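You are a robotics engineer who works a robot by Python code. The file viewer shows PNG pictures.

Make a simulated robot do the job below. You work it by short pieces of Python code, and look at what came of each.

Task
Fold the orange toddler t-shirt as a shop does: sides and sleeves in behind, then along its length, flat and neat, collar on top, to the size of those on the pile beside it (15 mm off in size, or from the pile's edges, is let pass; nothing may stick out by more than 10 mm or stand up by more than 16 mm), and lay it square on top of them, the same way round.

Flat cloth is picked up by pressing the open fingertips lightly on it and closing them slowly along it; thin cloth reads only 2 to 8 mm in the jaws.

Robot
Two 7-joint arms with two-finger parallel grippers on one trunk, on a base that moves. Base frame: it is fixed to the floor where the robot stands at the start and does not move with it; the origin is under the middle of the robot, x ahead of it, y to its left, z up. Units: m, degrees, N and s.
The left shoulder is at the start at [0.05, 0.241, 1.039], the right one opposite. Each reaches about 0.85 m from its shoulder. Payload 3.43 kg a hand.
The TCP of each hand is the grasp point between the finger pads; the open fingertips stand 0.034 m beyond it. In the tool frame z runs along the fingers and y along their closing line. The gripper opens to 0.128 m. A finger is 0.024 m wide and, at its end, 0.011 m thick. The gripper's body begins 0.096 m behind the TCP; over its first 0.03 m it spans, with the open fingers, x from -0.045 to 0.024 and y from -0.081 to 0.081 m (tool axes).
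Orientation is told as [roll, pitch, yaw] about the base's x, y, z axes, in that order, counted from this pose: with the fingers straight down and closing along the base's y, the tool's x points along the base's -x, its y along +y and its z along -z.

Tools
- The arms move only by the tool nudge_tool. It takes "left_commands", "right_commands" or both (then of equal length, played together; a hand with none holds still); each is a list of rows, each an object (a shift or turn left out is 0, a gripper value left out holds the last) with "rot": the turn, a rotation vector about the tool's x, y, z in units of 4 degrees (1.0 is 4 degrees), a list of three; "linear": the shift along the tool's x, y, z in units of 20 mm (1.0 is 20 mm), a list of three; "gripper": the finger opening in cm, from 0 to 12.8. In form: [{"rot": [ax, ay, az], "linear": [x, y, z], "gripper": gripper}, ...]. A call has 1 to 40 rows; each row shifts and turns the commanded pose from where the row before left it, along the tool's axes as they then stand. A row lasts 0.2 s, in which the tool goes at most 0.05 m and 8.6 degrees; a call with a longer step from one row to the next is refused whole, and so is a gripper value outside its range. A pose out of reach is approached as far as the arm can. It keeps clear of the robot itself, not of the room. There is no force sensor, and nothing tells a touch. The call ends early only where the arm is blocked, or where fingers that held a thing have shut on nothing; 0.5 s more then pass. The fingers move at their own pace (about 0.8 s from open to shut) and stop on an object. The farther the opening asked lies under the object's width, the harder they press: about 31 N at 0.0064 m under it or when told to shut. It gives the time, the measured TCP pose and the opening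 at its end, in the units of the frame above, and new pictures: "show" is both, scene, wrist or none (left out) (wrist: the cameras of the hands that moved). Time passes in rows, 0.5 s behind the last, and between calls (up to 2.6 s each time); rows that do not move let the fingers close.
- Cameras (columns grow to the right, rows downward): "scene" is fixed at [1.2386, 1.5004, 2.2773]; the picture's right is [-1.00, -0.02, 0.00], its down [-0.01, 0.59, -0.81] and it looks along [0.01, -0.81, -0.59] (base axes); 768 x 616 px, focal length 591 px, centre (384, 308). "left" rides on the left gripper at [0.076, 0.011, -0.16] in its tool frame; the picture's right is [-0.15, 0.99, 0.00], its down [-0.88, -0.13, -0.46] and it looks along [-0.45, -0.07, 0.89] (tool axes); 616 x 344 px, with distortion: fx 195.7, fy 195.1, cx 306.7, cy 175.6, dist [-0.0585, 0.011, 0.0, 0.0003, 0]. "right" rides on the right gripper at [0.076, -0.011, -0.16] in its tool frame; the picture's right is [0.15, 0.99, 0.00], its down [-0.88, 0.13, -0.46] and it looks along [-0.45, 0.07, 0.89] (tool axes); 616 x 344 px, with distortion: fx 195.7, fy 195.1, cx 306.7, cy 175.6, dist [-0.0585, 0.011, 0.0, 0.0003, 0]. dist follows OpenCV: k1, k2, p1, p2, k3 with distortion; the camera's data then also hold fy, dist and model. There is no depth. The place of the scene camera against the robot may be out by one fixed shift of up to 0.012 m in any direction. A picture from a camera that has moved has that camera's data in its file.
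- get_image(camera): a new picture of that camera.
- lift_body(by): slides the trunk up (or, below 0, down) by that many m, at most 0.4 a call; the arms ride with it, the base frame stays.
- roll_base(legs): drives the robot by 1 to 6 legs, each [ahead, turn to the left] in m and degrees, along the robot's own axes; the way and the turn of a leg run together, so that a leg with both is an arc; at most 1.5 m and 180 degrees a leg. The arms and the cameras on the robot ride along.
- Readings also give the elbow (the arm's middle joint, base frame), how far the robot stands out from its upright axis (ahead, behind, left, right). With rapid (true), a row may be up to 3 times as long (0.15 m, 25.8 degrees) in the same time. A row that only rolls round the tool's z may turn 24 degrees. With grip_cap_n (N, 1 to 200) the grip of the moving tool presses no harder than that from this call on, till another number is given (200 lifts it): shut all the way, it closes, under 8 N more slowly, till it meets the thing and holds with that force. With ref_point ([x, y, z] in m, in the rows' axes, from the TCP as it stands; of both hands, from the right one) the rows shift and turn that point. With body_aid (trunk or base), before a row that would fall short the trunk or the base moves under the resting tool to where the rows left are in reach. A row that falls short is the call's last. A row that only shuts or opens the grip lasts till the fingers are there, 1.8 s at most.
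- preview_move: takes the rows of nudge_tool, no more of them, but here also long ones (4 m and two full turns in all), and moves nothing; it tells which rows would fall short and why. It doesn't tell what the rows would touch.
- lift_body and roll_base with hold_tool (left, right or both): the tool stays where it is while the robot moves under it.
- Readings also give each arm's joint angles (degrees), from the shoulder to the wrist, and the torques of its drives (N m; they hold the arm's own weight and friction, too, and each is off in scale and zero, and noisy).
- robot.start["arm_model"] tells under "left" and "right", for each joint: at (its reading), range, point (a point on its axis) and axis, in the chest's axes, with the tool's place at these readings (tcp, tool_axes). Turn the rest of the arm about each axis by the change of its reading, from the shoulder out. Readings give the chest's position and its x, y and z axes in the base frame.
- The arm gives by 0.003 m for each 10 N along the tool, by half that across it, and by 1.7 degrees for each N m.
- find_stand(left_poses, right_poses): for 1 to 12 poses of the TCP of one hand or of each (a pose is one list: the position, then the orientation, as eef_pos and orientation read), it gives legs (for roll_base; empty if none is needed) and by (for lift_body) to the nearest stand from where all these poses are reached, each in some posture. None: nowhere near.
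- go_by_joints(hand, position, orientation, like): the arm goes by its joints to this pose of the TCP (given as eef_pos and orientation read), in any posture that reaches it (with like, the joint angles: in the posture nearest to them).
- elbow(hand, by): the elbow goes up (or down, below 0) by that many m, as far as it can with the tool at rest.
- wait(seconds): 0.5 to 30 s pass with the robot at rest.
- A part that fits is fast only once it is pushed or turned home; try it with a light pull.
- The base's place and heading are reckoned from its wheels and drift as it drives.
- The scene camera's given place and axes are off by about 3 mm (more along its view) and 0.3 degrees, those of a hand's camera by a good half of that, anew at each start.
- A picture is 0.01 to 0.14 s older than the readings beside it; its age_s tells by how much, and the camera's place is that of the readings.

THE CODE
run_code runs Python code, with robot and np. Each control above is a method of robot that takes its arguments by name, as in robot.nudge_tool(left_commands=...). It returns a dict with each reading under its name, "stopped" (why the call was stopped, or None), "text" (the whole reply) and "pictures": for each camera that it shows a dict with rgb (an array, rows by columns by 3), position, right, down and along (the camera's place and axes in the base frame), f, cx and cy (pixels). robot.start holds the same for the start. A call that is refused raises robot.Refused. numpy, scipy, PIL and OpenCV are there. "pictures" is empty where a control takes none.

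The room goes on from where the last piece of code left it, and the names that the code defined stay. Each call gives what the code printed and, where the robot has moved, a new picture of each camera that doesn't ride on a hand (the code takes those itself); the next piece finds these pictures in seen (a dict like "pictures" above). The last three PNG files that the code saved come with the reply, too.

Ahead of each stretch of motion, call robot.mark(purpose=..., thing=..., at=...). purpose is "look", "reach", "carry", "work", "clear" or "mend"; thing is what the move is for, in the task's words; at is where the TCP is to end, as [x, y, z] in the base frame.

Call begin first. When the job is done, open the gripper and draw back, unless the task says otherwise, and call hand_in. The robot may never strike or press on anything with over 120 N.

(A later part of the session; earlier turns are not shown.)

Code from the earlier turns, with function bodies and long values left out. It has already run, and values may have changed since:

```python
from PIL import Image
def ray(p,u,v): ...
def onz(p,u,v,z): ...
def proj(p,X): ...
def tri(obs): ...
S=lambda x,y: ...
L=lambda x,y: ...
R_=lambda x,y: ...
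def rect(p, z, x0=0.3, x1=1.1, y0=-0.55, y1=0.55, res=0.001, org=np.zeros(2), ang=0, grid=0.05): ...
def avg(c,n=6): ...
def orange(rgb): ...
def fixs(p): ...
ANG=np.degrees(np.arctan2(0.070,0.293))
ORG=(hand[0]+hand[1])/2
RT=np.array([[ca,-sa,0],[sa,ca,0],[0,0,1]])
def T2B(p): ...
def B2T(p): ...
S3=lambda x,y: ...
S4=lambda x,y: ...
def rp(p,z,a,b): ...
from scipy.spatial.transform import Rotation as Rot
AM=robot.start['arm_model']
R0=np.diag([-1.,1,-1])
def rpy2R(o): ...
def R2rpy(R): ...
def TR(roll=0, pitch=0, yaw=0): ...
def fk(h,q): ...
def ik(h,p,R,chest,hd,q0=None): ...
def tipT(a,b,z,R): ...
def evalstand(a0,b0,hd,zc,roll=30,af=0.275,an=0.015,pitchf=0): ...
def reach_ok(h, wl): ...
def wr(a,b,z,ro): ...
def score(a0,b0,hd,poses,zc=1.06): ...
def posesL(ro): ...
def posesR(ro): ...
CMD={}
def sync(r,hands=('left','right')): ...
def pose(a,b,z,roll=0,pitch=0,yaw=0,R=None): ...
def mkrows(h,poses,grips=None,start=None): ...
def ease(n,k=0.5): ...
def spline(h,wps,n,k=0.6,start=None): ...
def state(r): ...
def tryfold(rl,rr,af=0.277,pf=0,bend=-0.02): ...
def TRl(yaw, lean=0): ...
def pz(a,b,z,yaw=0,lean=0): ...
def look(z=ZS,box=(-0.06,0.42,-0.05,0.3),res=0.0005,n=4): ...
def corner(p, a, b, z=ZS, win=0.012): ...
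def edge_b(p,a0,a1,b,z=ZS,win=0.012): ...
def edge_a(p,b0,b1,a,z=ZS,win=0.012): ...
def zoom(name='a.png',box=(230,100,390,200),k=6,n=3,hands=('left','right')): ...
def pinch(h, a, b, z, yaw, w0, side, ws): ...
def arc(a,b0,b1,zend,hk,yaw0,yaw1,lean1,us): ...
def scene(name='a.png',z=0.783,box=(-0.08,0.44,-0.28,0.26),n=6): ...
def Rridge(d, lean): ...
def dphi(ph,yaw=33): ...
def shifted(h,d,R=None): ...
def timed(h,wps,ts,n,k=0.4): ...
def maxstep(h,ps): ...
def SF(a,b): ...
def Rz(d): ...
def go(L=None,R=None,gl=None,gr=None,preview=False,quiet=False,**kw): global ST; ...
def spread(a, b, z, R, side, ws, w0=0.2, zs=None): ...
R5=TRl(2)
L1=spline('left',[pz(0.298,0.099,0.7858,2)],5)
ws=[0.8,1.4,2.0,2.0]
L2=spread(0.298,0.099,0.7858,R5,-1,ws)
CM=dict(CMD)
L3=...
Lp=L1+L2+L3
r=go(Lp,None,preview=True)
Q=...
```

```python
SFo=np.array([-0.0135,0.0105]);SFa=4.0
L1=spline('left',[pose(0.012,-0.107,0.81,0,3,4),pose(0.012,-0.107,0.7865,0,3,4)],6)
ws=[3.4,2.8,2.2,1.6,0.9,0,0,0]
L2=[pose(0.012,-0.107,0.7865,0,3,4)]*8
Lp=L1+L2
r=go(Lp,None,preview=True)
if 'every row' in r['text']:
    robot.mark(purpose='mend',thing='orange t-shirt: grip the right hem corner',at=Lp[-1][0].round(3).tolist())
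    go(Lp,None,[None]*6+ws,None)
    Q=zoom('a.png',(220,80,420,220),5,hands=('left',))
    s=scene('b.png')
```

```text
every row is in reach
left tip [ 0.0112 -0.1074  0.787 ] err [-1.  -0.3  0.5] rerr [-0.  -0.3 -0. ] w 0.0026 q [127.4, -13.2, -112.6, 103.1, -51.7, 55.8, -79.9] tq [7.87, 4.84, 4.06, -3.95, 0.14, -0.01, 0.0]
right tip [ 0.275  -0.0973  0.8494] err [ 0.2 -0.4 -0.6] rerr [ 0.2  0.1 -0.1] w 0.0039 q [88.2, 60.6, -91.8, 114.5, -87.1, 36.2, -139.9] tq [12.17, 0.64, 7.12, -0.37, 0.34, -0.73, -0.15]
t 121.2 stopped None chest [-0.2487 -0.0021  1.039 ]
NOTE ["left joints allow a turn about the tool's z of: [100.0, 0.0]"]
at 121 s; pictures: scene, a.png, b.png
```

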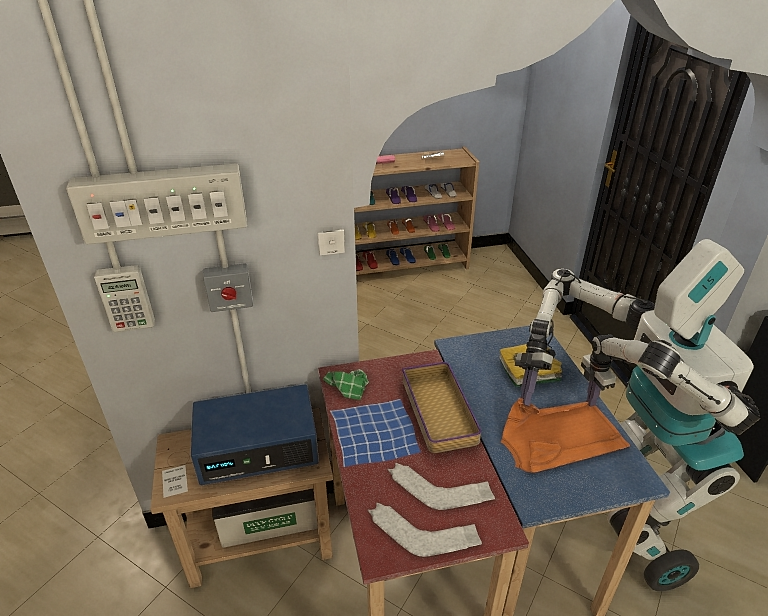

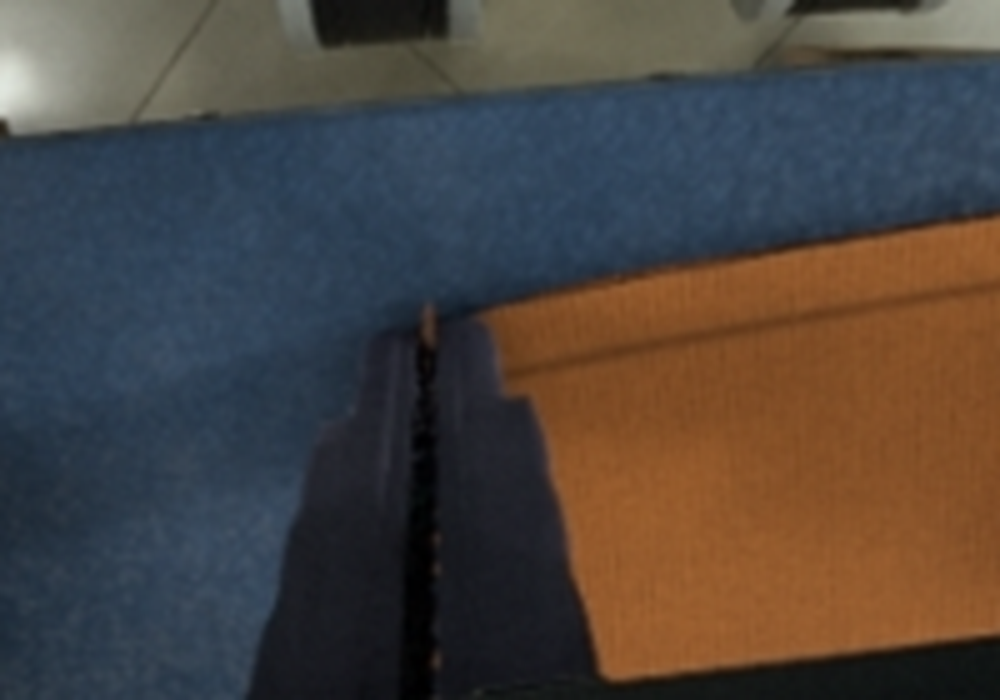

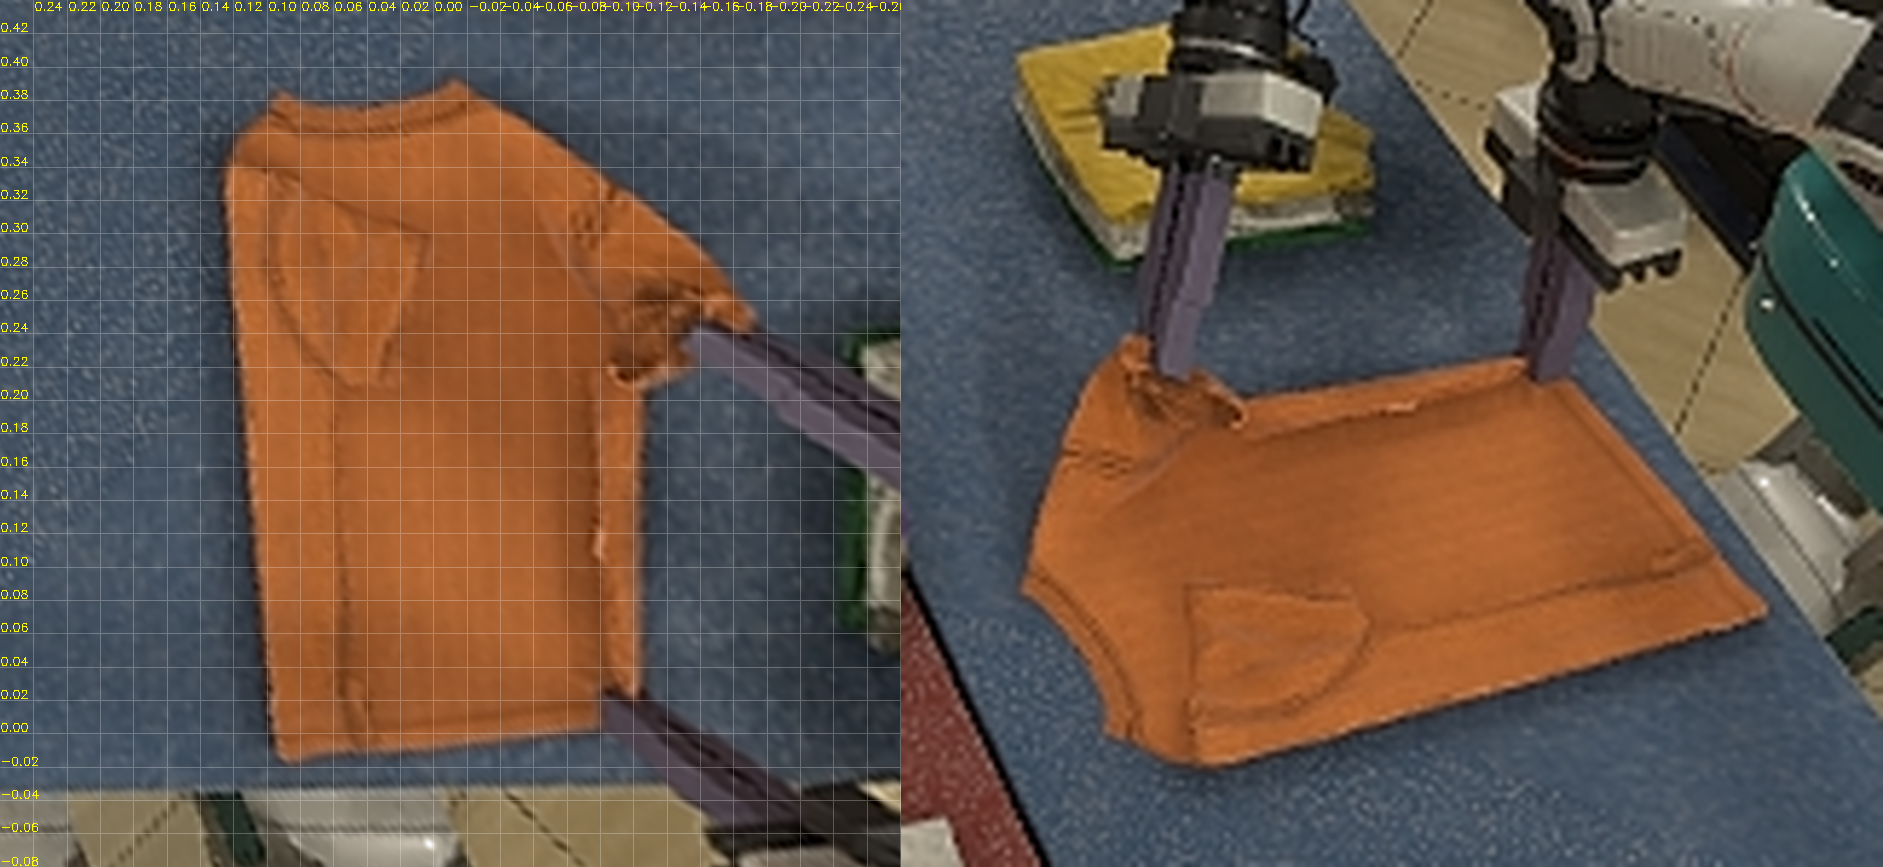

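```python
def poseS(a,b,z,R): 
    A,B=SF(a,b);return pose(A,B,z,R=Rz(SFa)@R)
Rp=timed('right',[poseS(0.278,-0.100,0.863,Rridge(dphi(90,-33),16)),poseS(0.279,-0.056,0.855,Rridge(dphi(120,-33),8)),poseS(0.280,-0.022,0.828,Rridge(dphi(150,-33),3)),poseS(0.280,-0.010,0.802,Rridge(dphi(175,-33),0))],[0.3,0.55,0.8,1],16)
Lp=timed('left',[poseS(0.017,-0.102,0.804,TR(-10,3)),poseS(0.017,-0.086,0.809,TR(-25,3)),poseS(0.017,-0.070,0.804,TR(-40,3)),poseS(0.017,-0.063,0.797,TR(-50,3))],[0.3,0.55,0.8,1],16)
print(maxstep('left',Lp),maxstep('right',Rp))
r=go(Lp,Rp,preview=True)
if 'every row' in r['text']:
    robot.mark(purpose='work',thing='orange t-shirt: fold the right side and sleeve in',at=Rp[-1][0].round(3).tolist())
    go(Lp,Rp)
    Q=look(z=0.786,box=(-0.06,0.42,-0.14,0.16))
    s=scene('a.png')
```

```text
(np.float64(0.008), np.float64(4.6)) (np.float64(0.015), np.float64(5.3))
every row is in reach
left tip [ 0.0065 -0.0509  0.7979] err [-1.3  0.3  0.9] rerr [-0.1 -0.2 -0.2] w 0.0026 q [108.0, 39.5, -126.7, 143.2, -135.3, 17.3, -47.6] tq [7.42, -1.36, 4.25, -0.72, -0.2, -0.81, -0.04]
right tip [0.2673 0.0198 0.8017] err [ 0.6 -0.2 -0.3] rerr [ 0.1 -0.3  0.1] w 0.0039 q [99.3, 4.4, -98.2, 69.9, -80.3, 83.7, -152.7] tq [16.51, 1.91, 6.08, -1.87, 0.21, 0.17, -0.17]
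t 125.6 stopped None chest [-0.2487 -0.0021  1.0397]
NOTE ["left joints allow a turn about the tool's z of: [150.0, -260.0]", "right joints allow a turn about the tool's z of: [340.0, -20.0]"]
at 126 s; pictures: scene, b.png, c.png, a.png
```

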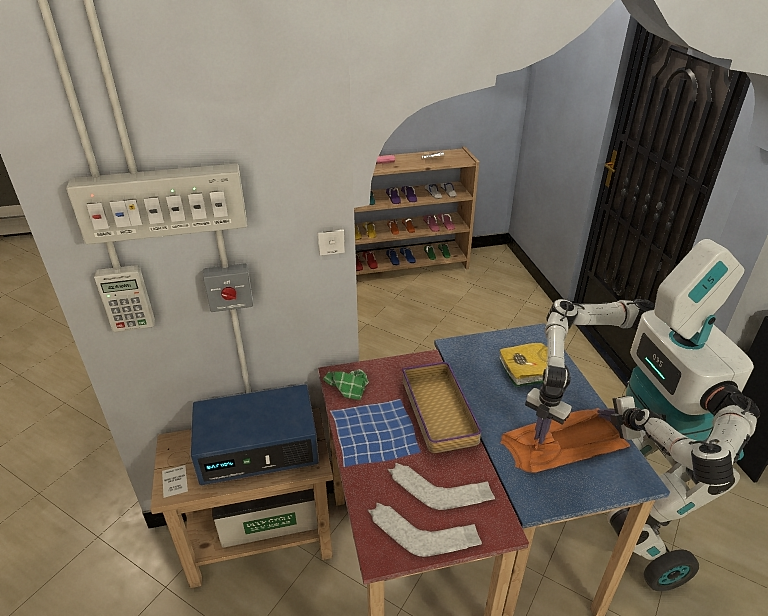

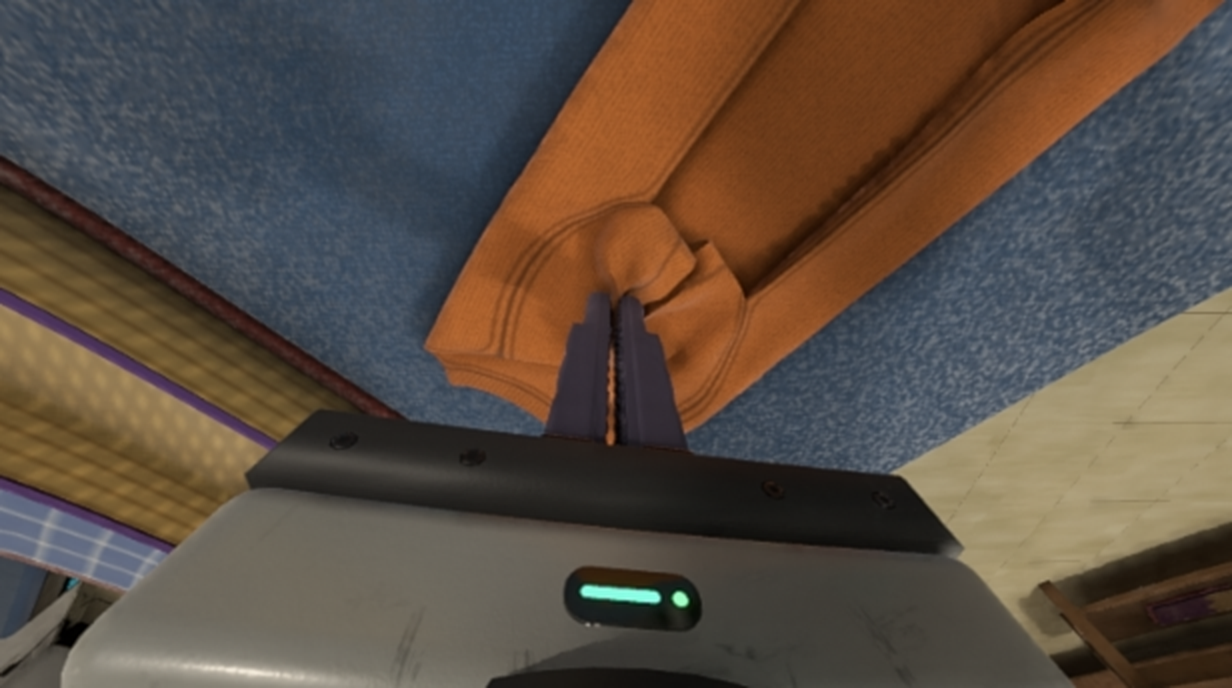

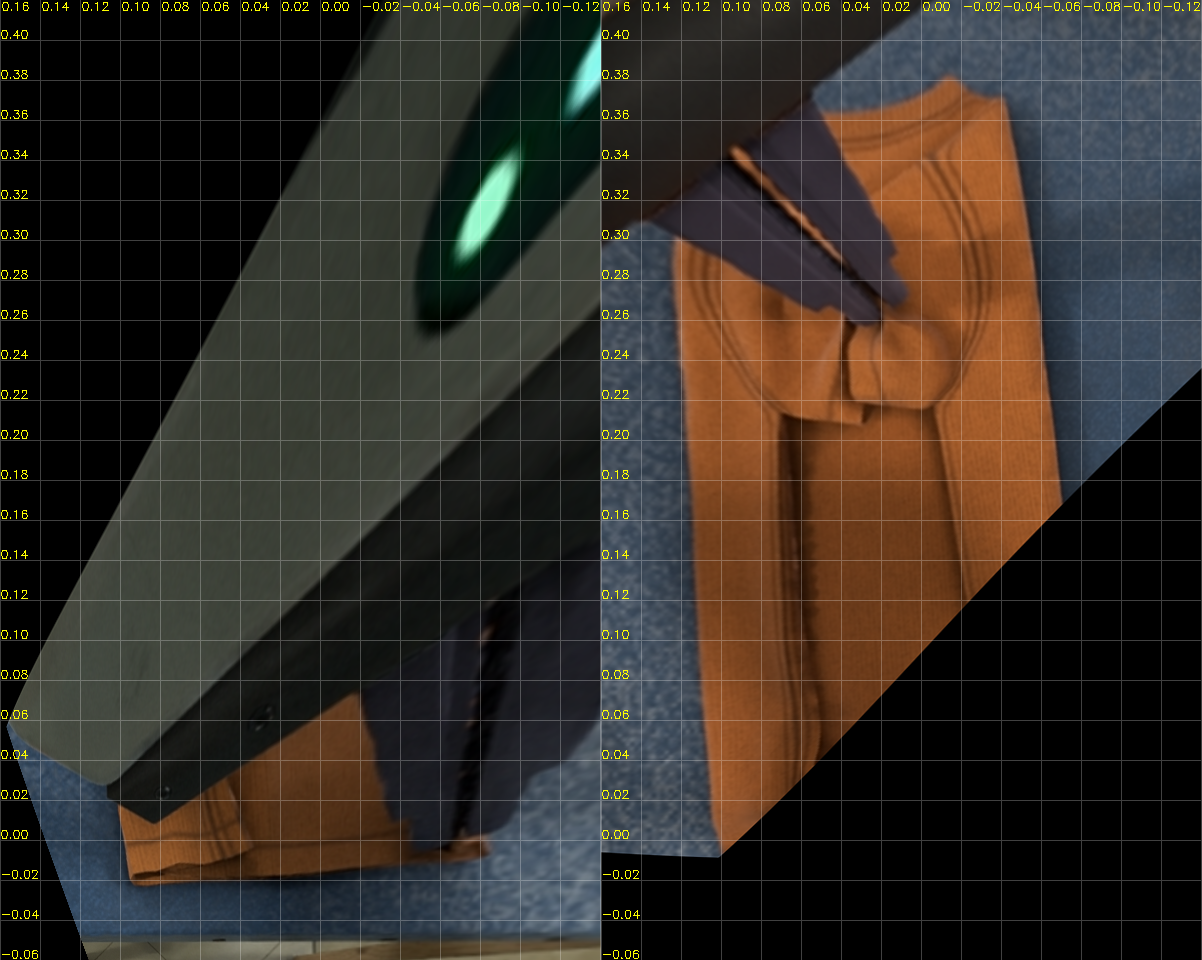

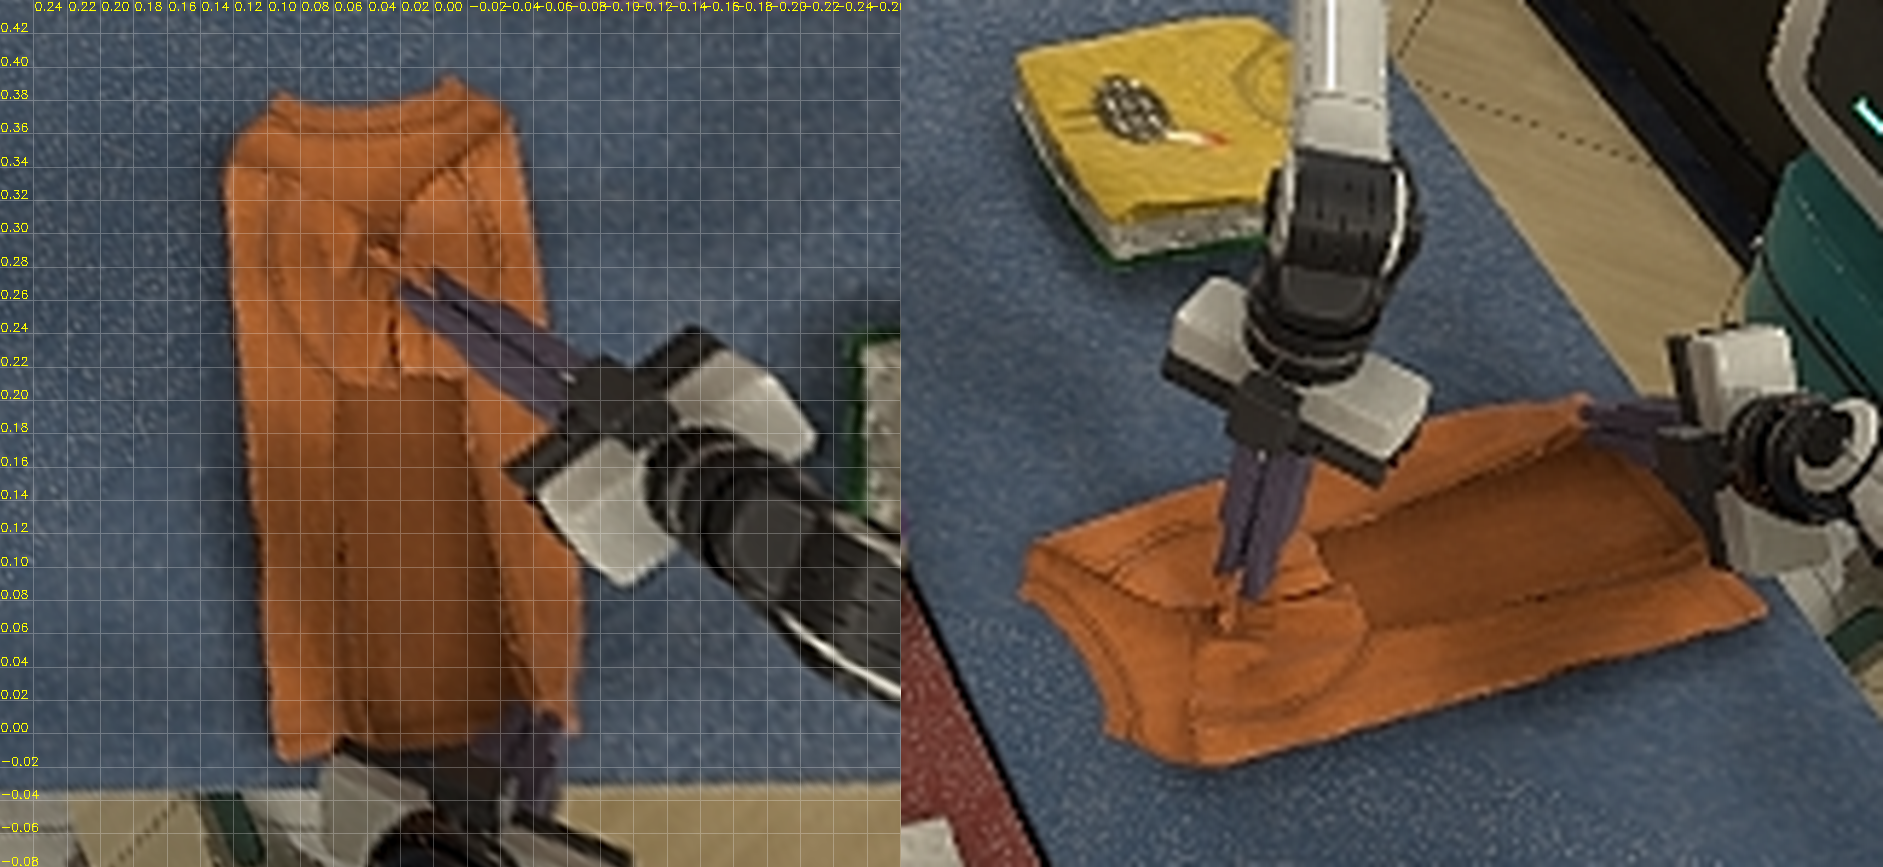

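```python
Rp=spline('right',[poseS(0.283,-0.004,0.794,TRl(26))],6)
Lp=spline('left',[poseS(0.014,-0.047,0.7955,TR(-52,3))],6)
r=go(Lp,Rp,preview=True)
if 'every row' in r['text']:
    go(Lp,Rp)
    Q=look(z=0.786,box=(-0.06,0.42,-0.14,0.16))
    s=scene('a.png')
```

```text
left hand would fall short: row 5 (row 5: joint 4 at its end (1 is at the shoulder); short by 0.005 m and 0.0 degrees; the last pose is in reach with the trunk moved by 0.05 m; with body_aid the robot looks for a place from which the rows are in reach)
at 126 s; pictures: scene
```

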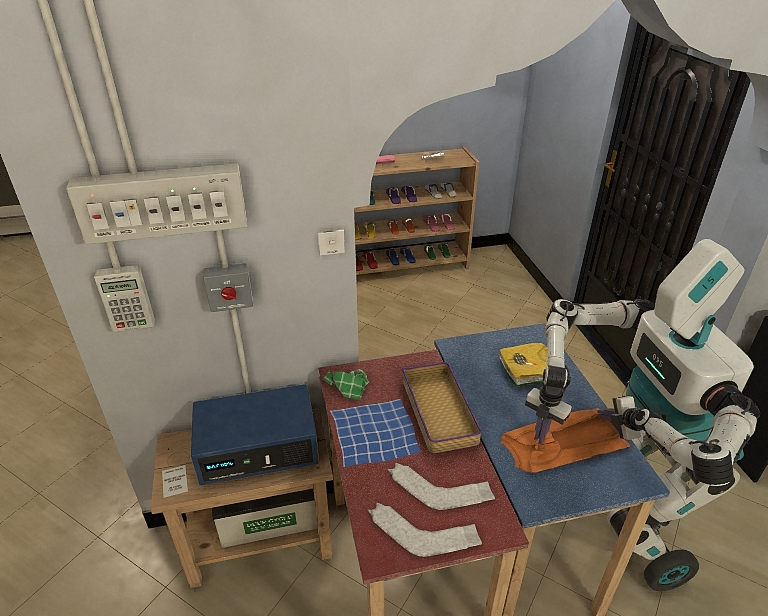

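```python
Lp=spline('left',[poseS(0.014,-0.047,0.7955,TR(-50,7))],6)
r=go(Lp,Rp,preview=True)
if 'every row' in r['text']:
    go(Lp,Rp)
    Q=look(z=0.786,box=(-0.06,0.42,-0.14,0.16))
    s=scene('a.png')
```

```text
every row is in reach
left tip [ 0.0031 -0.0349  0.7964] err [-0.7  0.4  1. ] rerr [ 0.2 -0.3 -0.2] w 0.0026 q [118.1, 37.1, -138.0, 141.4, -129.5, 4.7, -52.4] tq [8.18, -1.79, 4.09, -0.95, 0.13, -0.87, 0.01]
right tip [0.2697 0.0258 0.7937] err [ 0.5 -0.5 -0.3] rerr [ 0.1 -0.1 -0.1] w 0.0039 q [98.1, 0.5, -98.7, 63.1, -78.9, 85.8, -148.6] tq [16.46, 1.09, 5.38, -1.3, 0.05, 0.13, -0.13]
t 127.2 stopped None chest [-0.2487 -0.0021  1.0397]
NOTE ["left joints allow a turn about the tool's z of: [150.0, -260.0]", "right joints allow a turn about the tool's z of: [330.0, -20.0]"]
at 127 s; pictures: scene, b.png, c.png, a.png
```

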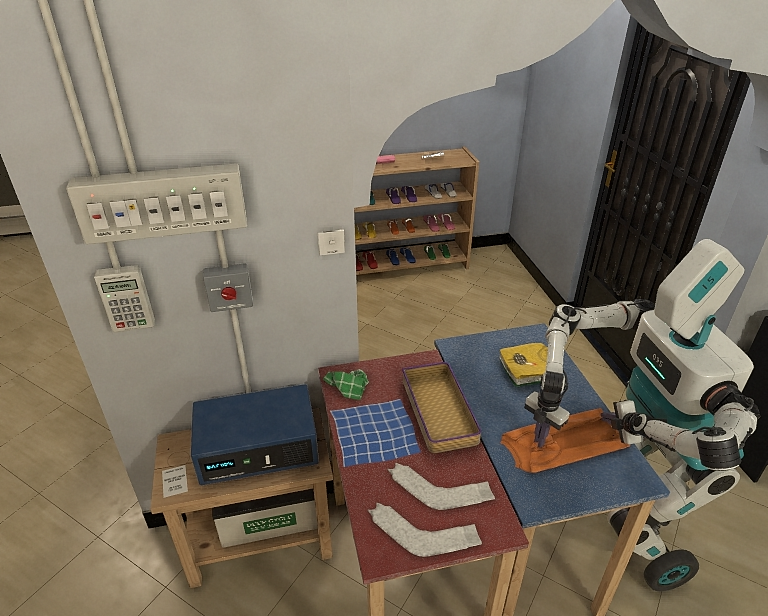

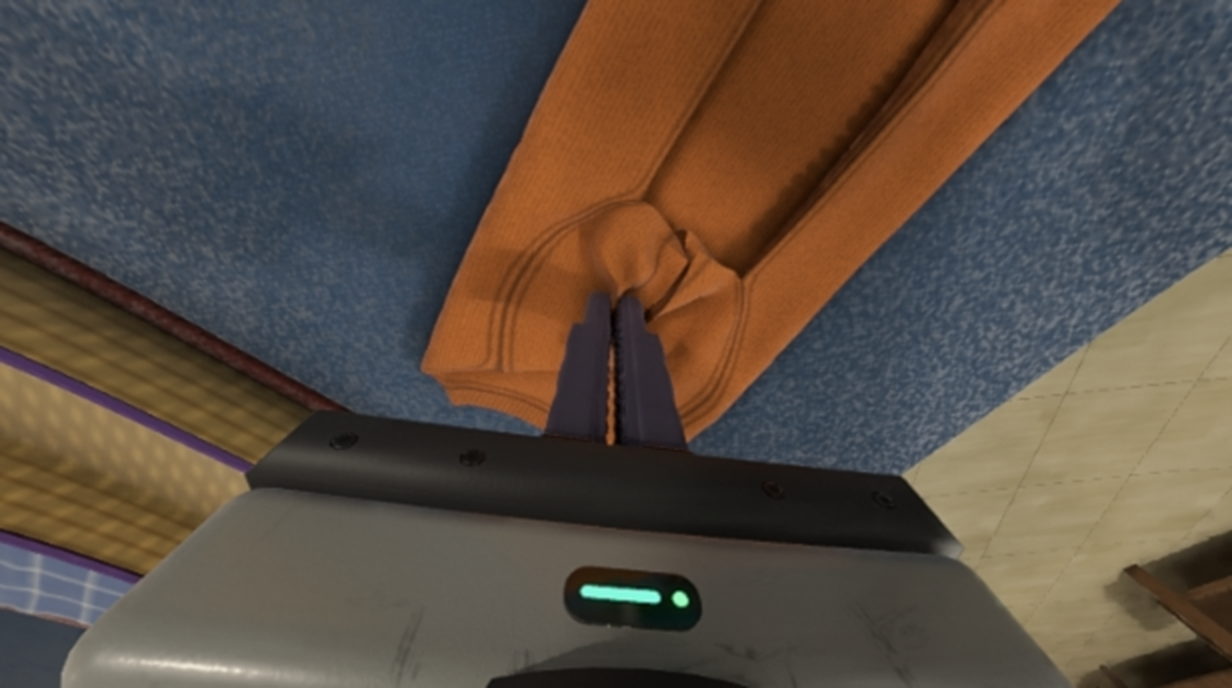

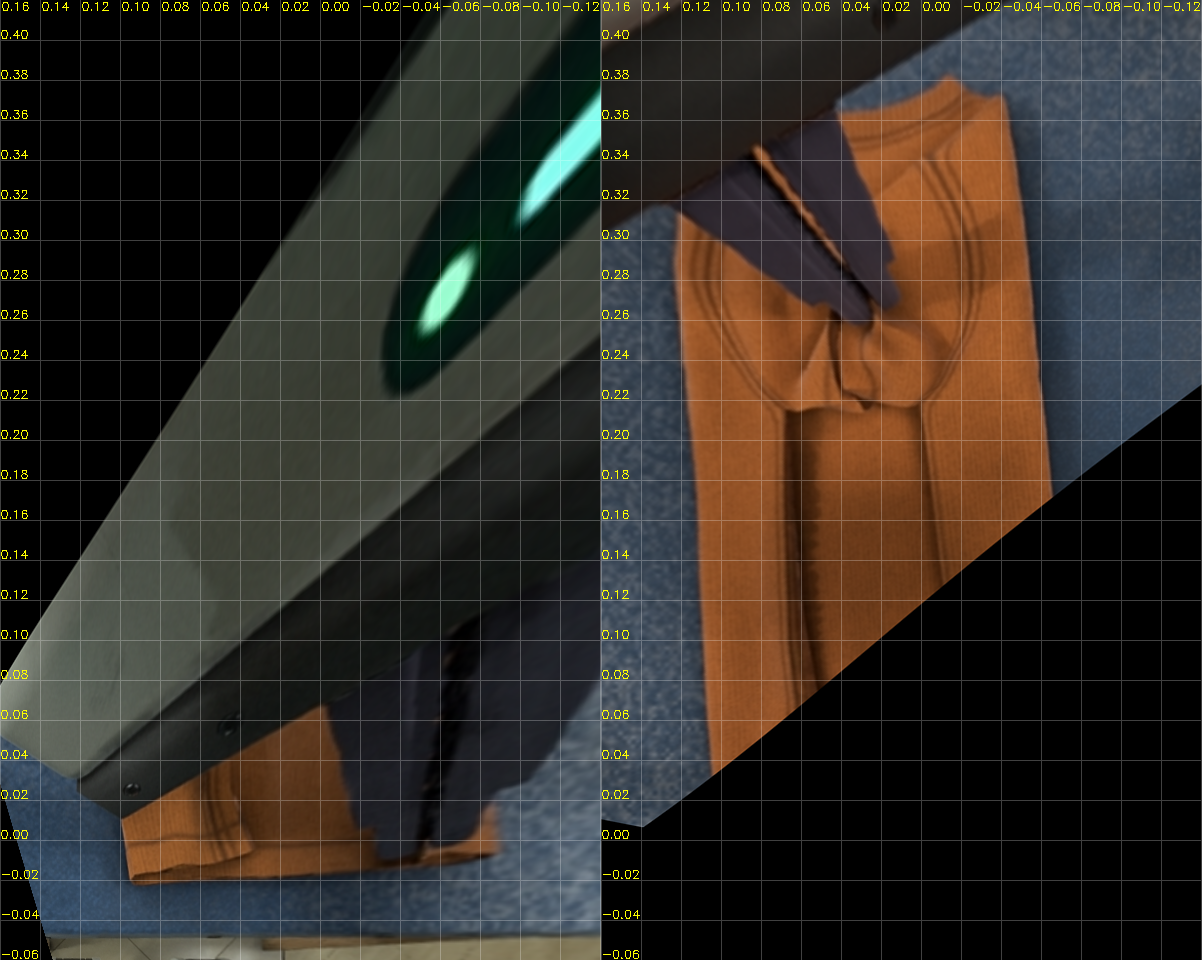

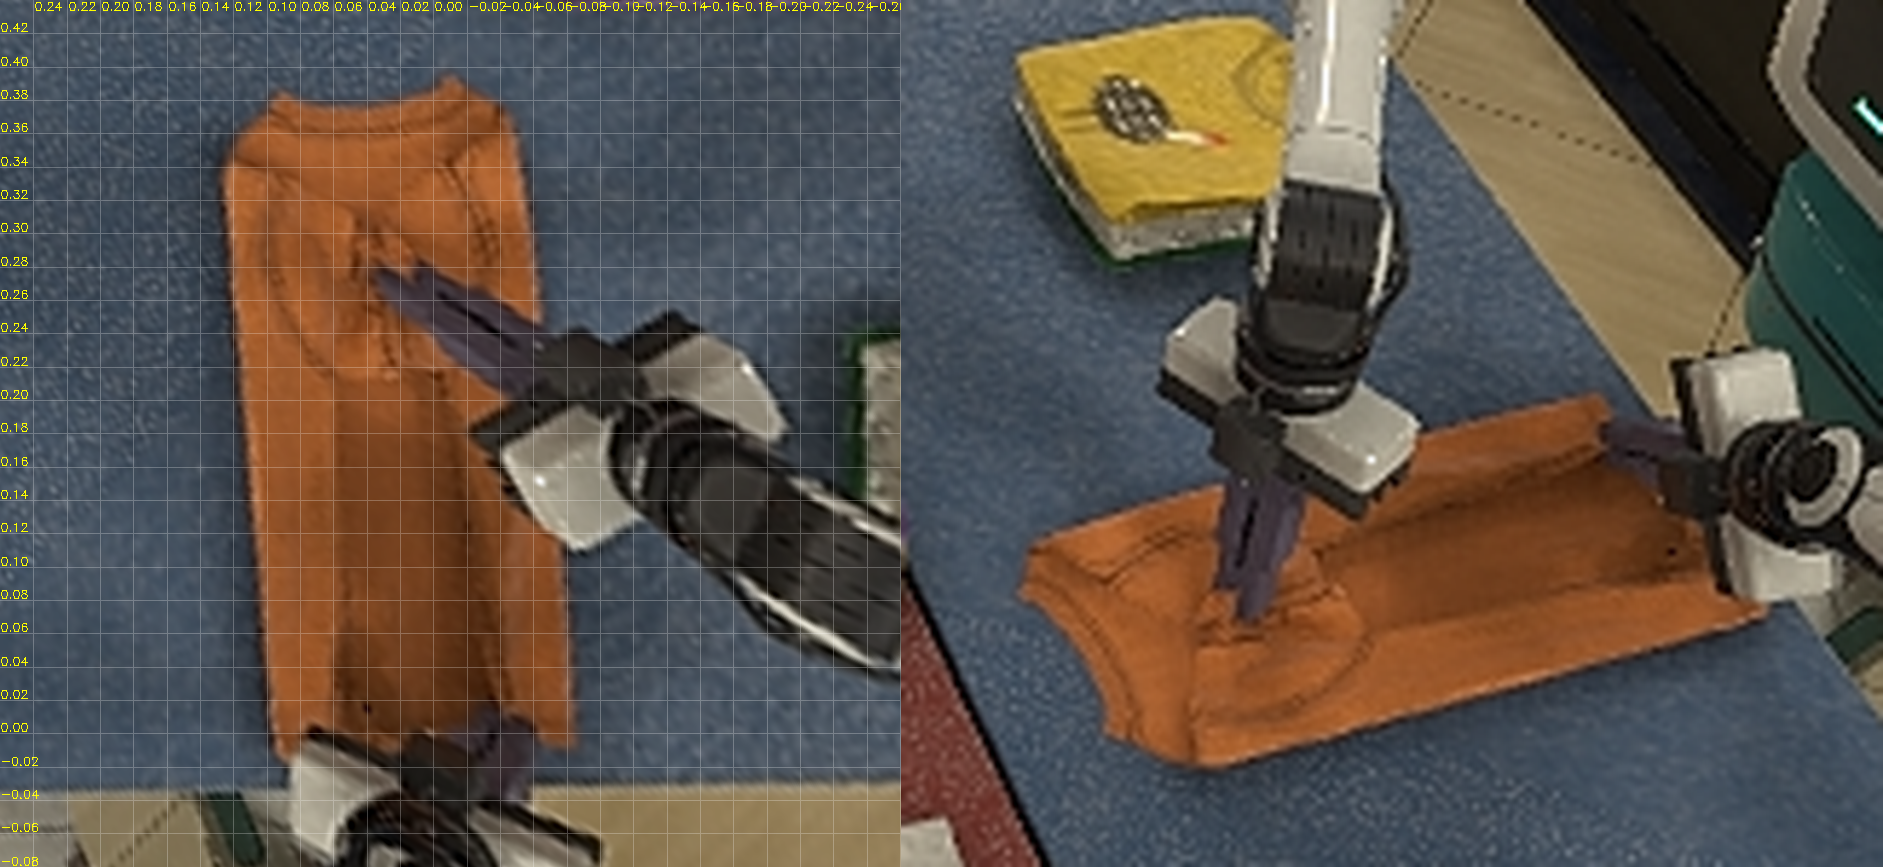

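```python
Rr=Rz(SFa)@TRl(26)
a0,b0=SF(0.283,-0.004)
ws=[0.9,1.5,2.0,2.0]
R1=spread(a0,b0,0.792,Rr,1,ws,0.4)
L1=spline('left',[poseS(0.014,-0.046,0.800,TR(-49,7))],4)
CM=dict(CMD);CMD['left']=L1[-1];CMD['right']=R1[-1]
R2=spline('right',[poseS(0.272,0.0,0.83,TRl(22)),poseS(0.262,-0.005,0.85,TRl(15))],8)
L2=spline('left',[poseS(0.015,-0.030,0.810,TR(-40,8)),poseS(0.018,-0.012,0.83,TR(-20,6)),poseS(0.025,-0.005,0.845,TR(-8,4))],8)
CMD.update(CM)
Lp=L1+L2;Rp=R1+R2;print(maxstep('left',Lp),maxstep('right',Rp))
r=go(Lp,Rp,preview=True)
if 'every row' in r['text']:
    robot.mark(purpose='clear',thing='orange t-shirt',at=Rp[-1][0].round(3).tolist())
    go(Lp,Rp,[0.9,1.5,1.7,1.7]+[None]*8,ws+[None]*8)
    Q=look(z=0.786,box=(-0.06,0.42,-0.14,0.16))
    s=scene('a.png')
```

```text
(np.float64(0.01), np.float64(7.0)) (np.float64(0.011), np.float64(2.3))
every row is in reach
left tip [0.0113 0.0071 0.8443] err [-0.5  0.  -0.7] rerr [-0.3 -0.1 -0.4] w 0.0164 q [169.6, -9.6, -141.0, 127.9, -163.8, -36.1, 30.7] tq [4.75, 5.38, -0.52, -4.84, 0.28, 0.05, -0.03]
right tip [0.2487 0.0232 0.8495] err [ 0.6 -0.7 -0.5] rerr [ 0.2  0.1 -0. ] w 0.0198 q [104.0, 2.8, -95.9, 68.2, -75.0, 90.2, -134.5] tq [16.55, 2.39, 5.56, -1.73, 0.27, 0.21, -0.2]
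t 130.3 stopped None chest [-0.2487 -0.0021  1.0394]
NOTE ["left joints allow a turn about the tool's z of: [200.0, -140.0]", "right joints allow a turn about the tool's z of: [320.0, -30.0]"]
at 130 s; pictures: scene, b.png, c.png, a.png
```

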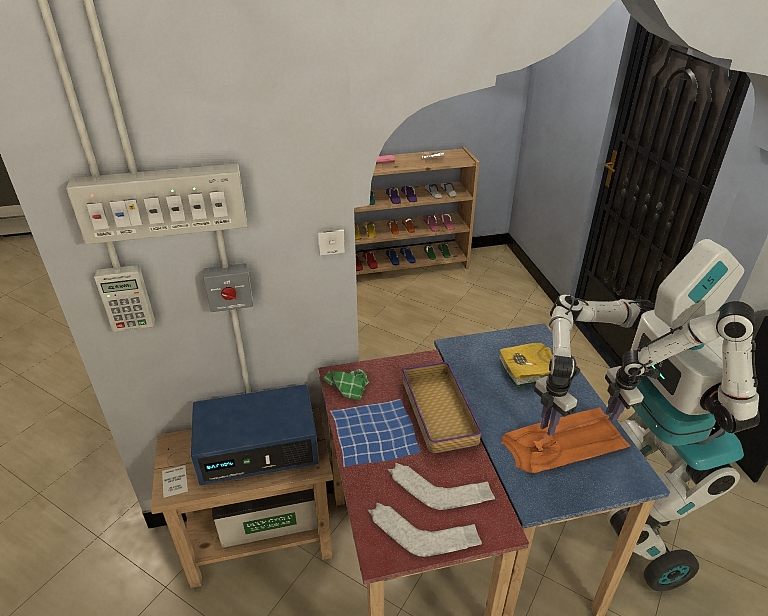

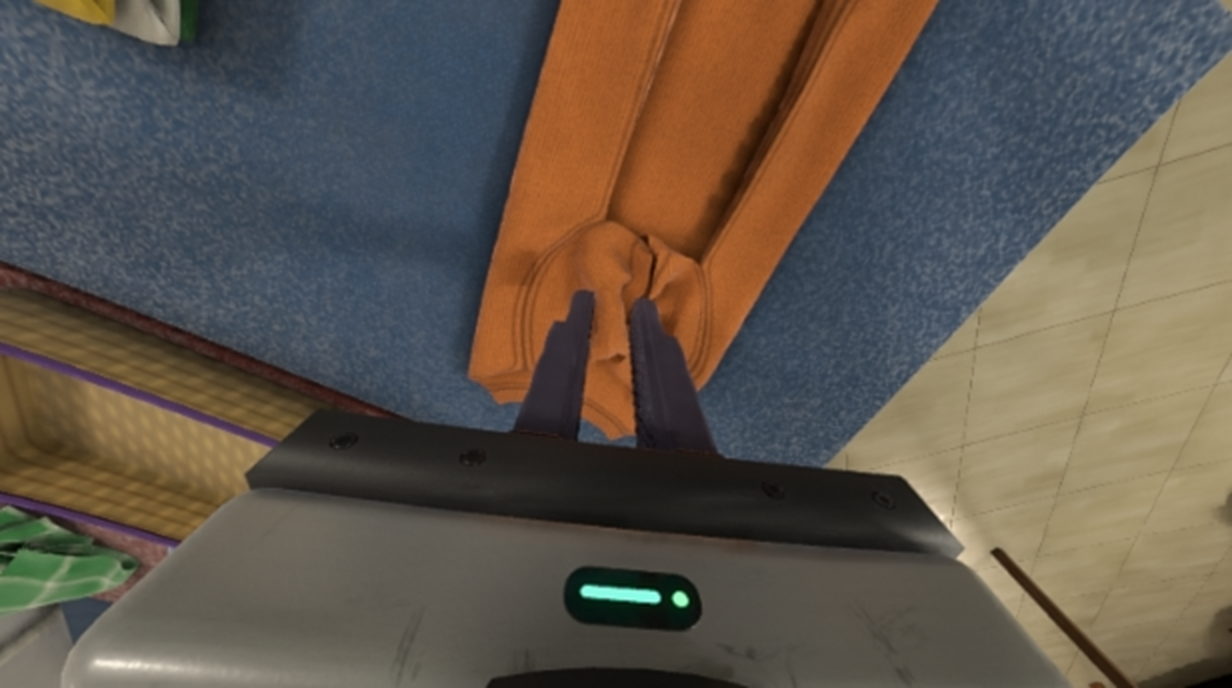

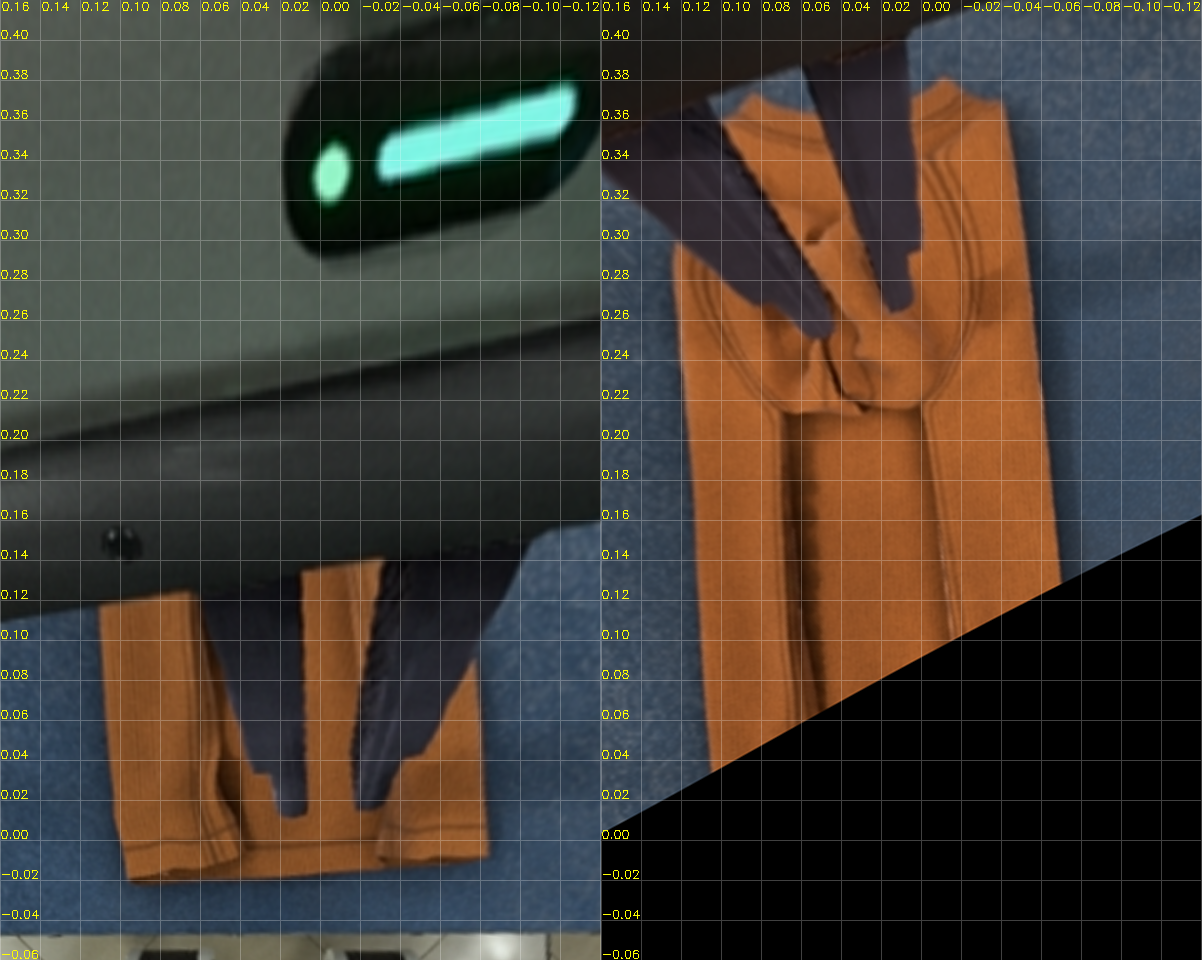

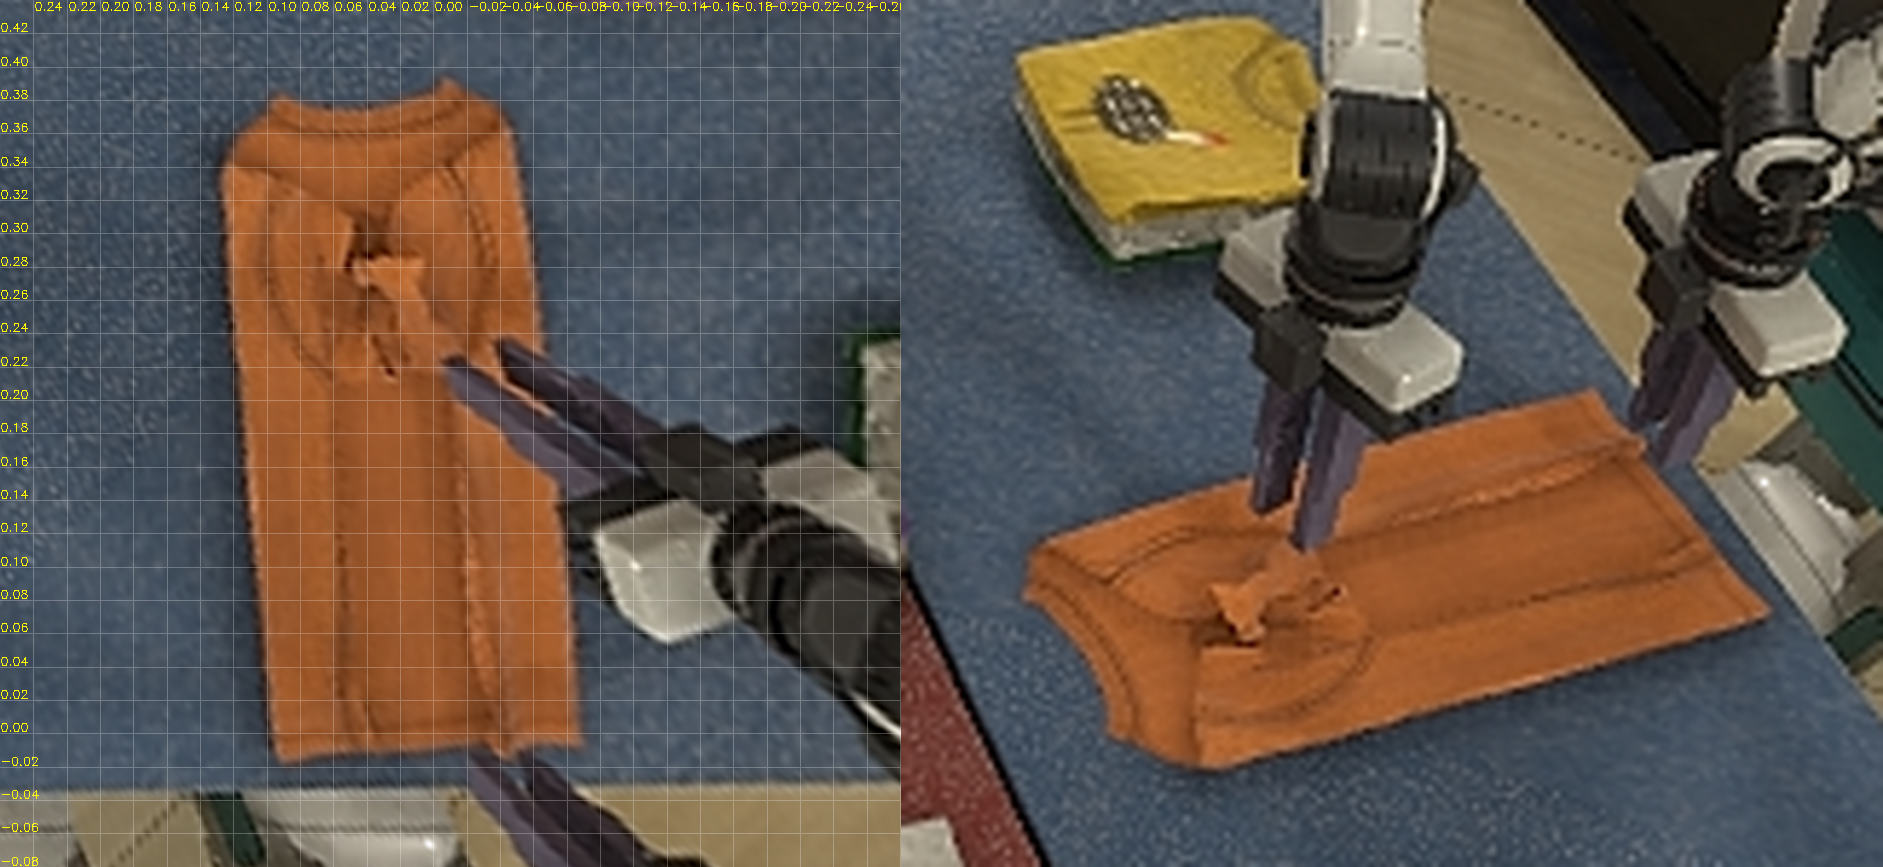

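```python
def RH(h,lean,yaw=0,splay=0,out=0):
    # closing along a, camera outward; lean>0: fingers point ahead (90 = level); splay: hand swung outward about z
    sg=1 if h=='left' else -1
    return RT@Rz(yaw-sg*splay)@Rot.from_euler('y',-lean,degrees=True).as_matrix()@Rot.from_euler('x',-sg*out,degrees=True).as_matrix()@Rz(-sg*90)@R0
for h in('left','right'): print(h,(RT.T@RH(h,90,0,10)).round(2).T.tolist(),(RT.T@RH(h,0,0,0,15)).round(2).T.tolist())
rng=np.random.default_rng(0)
def sols(h,p,R,chest,hd,n=14):
    rg=np.array(AM[h]['range']);out=[]
    for i in range(n):
        q0=np.array([rng.uniform(0,150),rng.uniform(0,70),rng.uniform(-140,40),90,rng.uniform(-150,150),rng.uniform(-80,80),rng.uniform(-160,160)])
        q,e,pts=ik(h,p,R,chest,hd,q0)
        if e<1: out.append((q.round().astype(int).tolist(),B2T(pts[3]).round(2).tolist()))
    return sorted(out)
for nm,a0,a,z,lean in [('pick',-0.25,0.26,0.785,0),('end',-0.52,-0.02,0.805,90)]:
    for h,b in(('left',0.08),('right',-0.06)):
        print(nm,h)
        for s_ in sols(h,*pose(a,b,z,R=RH(h,lean)),T2B([a0,0,1.039]),ANG): print('   ',s_)
```

```text
left [[0.17, 0.98, -0.0], [0.0, 0.0, 1.0], [0.98, -0.17, -0.0]] [[-0.0, 0.97, -0.26], [1.0, 0.0, -0.0], [0.0, -0.26, -0.97]]
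right [[0.17, -0.98, -0.0], [-0.0, 0.0, -1.0], [0.98, 0.17, -0.0]] [[-0.0, -0.97, -0.26], [-1.0, 0.0, 0.0], [-0.0, 0.26, -0.97]]
pick left
    ([79, 19, -71, 82, 77, -104, -30], [0.1, 0.32, 0.99])
    ([84, 20, -78, 82, -97, 99, 151], [0.1, 0.33, 1.01])
    ([92, 21, -90, 82, 92, -91, -29], [0.1, 0.33, 1.05])
    ([98, 20, -99, 82, 98, -85, -30], [0.1, 0.33, 1.08])
    ([100, 20, -102, 82, -79, 83, 150], [0.09, 0.33, 1.09])
    ([101, 20, -103, 82, -78, 82, 150], [0.09, 0.33, 1.09])
    ([107, 18, -112, 82, -71, 76, 148], [0.09, 0.32, 1.12])
    ([112, 16, -120, 82, 115, -72, -34], [0.09, 0.31, 1.14])
pick right
    ([71, 12, -58, 79, -115, 112, 148], [0.09, -0.29, 0.95])
    ([71, 12, -58, 79, 65, -112, -32], [0.09, -0.29, 0.95])
    ([71, 12, -58, 79, 65, -112, -32], [0.09, -0.29, 0.95])
    ([83, 17, -77, 79, 82, -99, -29], [0.1, -0.31, 1.01])
    ([87, 17, -82, 79, 86, -96, -28], [0.1, -0.31, 1.02])
    ([103, 16, -107, 79, 105, -80, -30], [0.1, -0.31, 1.1])
    ([125, 0, -144, 79, -36, 57, 134], [0.06, -0.23, 1.2])
    ([125, 0, -144, 79, -35, 57, 133], [0.06, -0.23, 1.2])
    ([125, 0, -144, 79, -35, 57, 133], [0.06, -0.23, 1.2])
end left
    ([-27, -20, -22, 121, -66, -12, -52], [-0.59, 0.13, 0.77])
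    ([-27, -20, -22, 121, 114, 12, 128], [-0.59, 0.13, 0.77])
    ([-13, 5, -38, 121, -72, -40, -28], [-0.52, 0.26, 0.73])
    ([2, 19, -54, 121, 113, 60, 162], [-0.45, 0.33, 0.74])
    ([17, 27, -68, 121, 119, 74, 169], [-0.38, 0.36, 0.77])
    ([31, 30, -84, 121, -55, -86, -4], [-0.32, 0.38, 0.8])
    ([31, 30, -83, 121, -55, -86, -4], [-0.32, 0.38, 0.8])
    ([60, 26, -113, 121, -39, -105, 14], [-0.23, 0.36, 0.89])
    ([62, 25, -115, 121, 143, 107, -164], [-0.22, 0.36, 0.9])
    ([70, 21, -123, 121, -30, -111, 24], [-0.2, 0.34, 0.93])
    ([71, 21, -124, 121, -29, -112, 25], [-0.19, 0.33, 0.93])
end right
    ([-21, -10, -31, 119, 102, 26, 146], [-0.56, -0.18, 0.75])
    ([-18, -6, -34, 119, -77, -31, -32], [-0.55, -0.2, 0.74])
    ([-14, 0, -38, 119, -76, -38, -29], [-0.53, -0.23, 0.73])
    ([-12, 2, -40, 119, 105, 41, 152], [-0.52, -0.24, 0.73])
    ([3, 16, -56, 119, -68, -61, -19], [-0.44, -0.31, 0.74])
    ([3, 16, -55, 119, -68, -61, -19], [-0.44, -0.31, 0.74])
    ([20, 24, -72, 119, 119, 77, 169], [-0.37, -0.35, 0.77])
    ([20, 24, -72, 119, 119, 77, 169], [-0.37, -0.35, 0.77])
    ([58, 23, -110, 119, -40, -105, 12], [-0.23, -0.34, 0.88])
    ([61, 22, -113, 119, -37, -107, 14], [-0.22, -0.34, 0.89])
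    ([69, 18, -121, 119, -30, -112, 22], [-0.19, -0.32, 0.92])
at 130 s; pictures: none, as the robot has not moved
```

```python
Q=zoom('a.png',(240,80,380,220),7,n=8,hands=('right',))
s=fixs(avg('scene',12))
Image.fromarray(rect(s,0.783,0.16,0.36,-0.07,0.13,0.00025,ORG,ANG,0.02)).save('b.png')
Image.fromarray(rect(Q['right'],0.783,0.16,0.36,-0.07,0.13,0.00025,ORG,ANG,0.02)).save('c.png')
print(B2T(Q['right']['position']))
Lp=spline('left',[pose(0.04,0.06,0.90,-4,2,4),pose(0.10,0.22,0.95,0,0,0)],10)
print(maxstep('left',Lp));go(Lp,None,preview=True);
```

```text
[ 0.1815 -0.0124  1.042 ]
(np.float64(0.034), np.float64(1.4))
left hand would fall short: row 1, 2, 3, 4, 5, 6, 7, 8, 9, 10 (row 1: joint 1, 5 at its end (1 is at the shoulder); short by 0.014 m and 1.0 degrees; another posture of the arm reaches the last pose; with body_aid the robot looks for a place from which the rows are in reach)
at 130 s; pictures: scene, a.png, b.png, c.png
```

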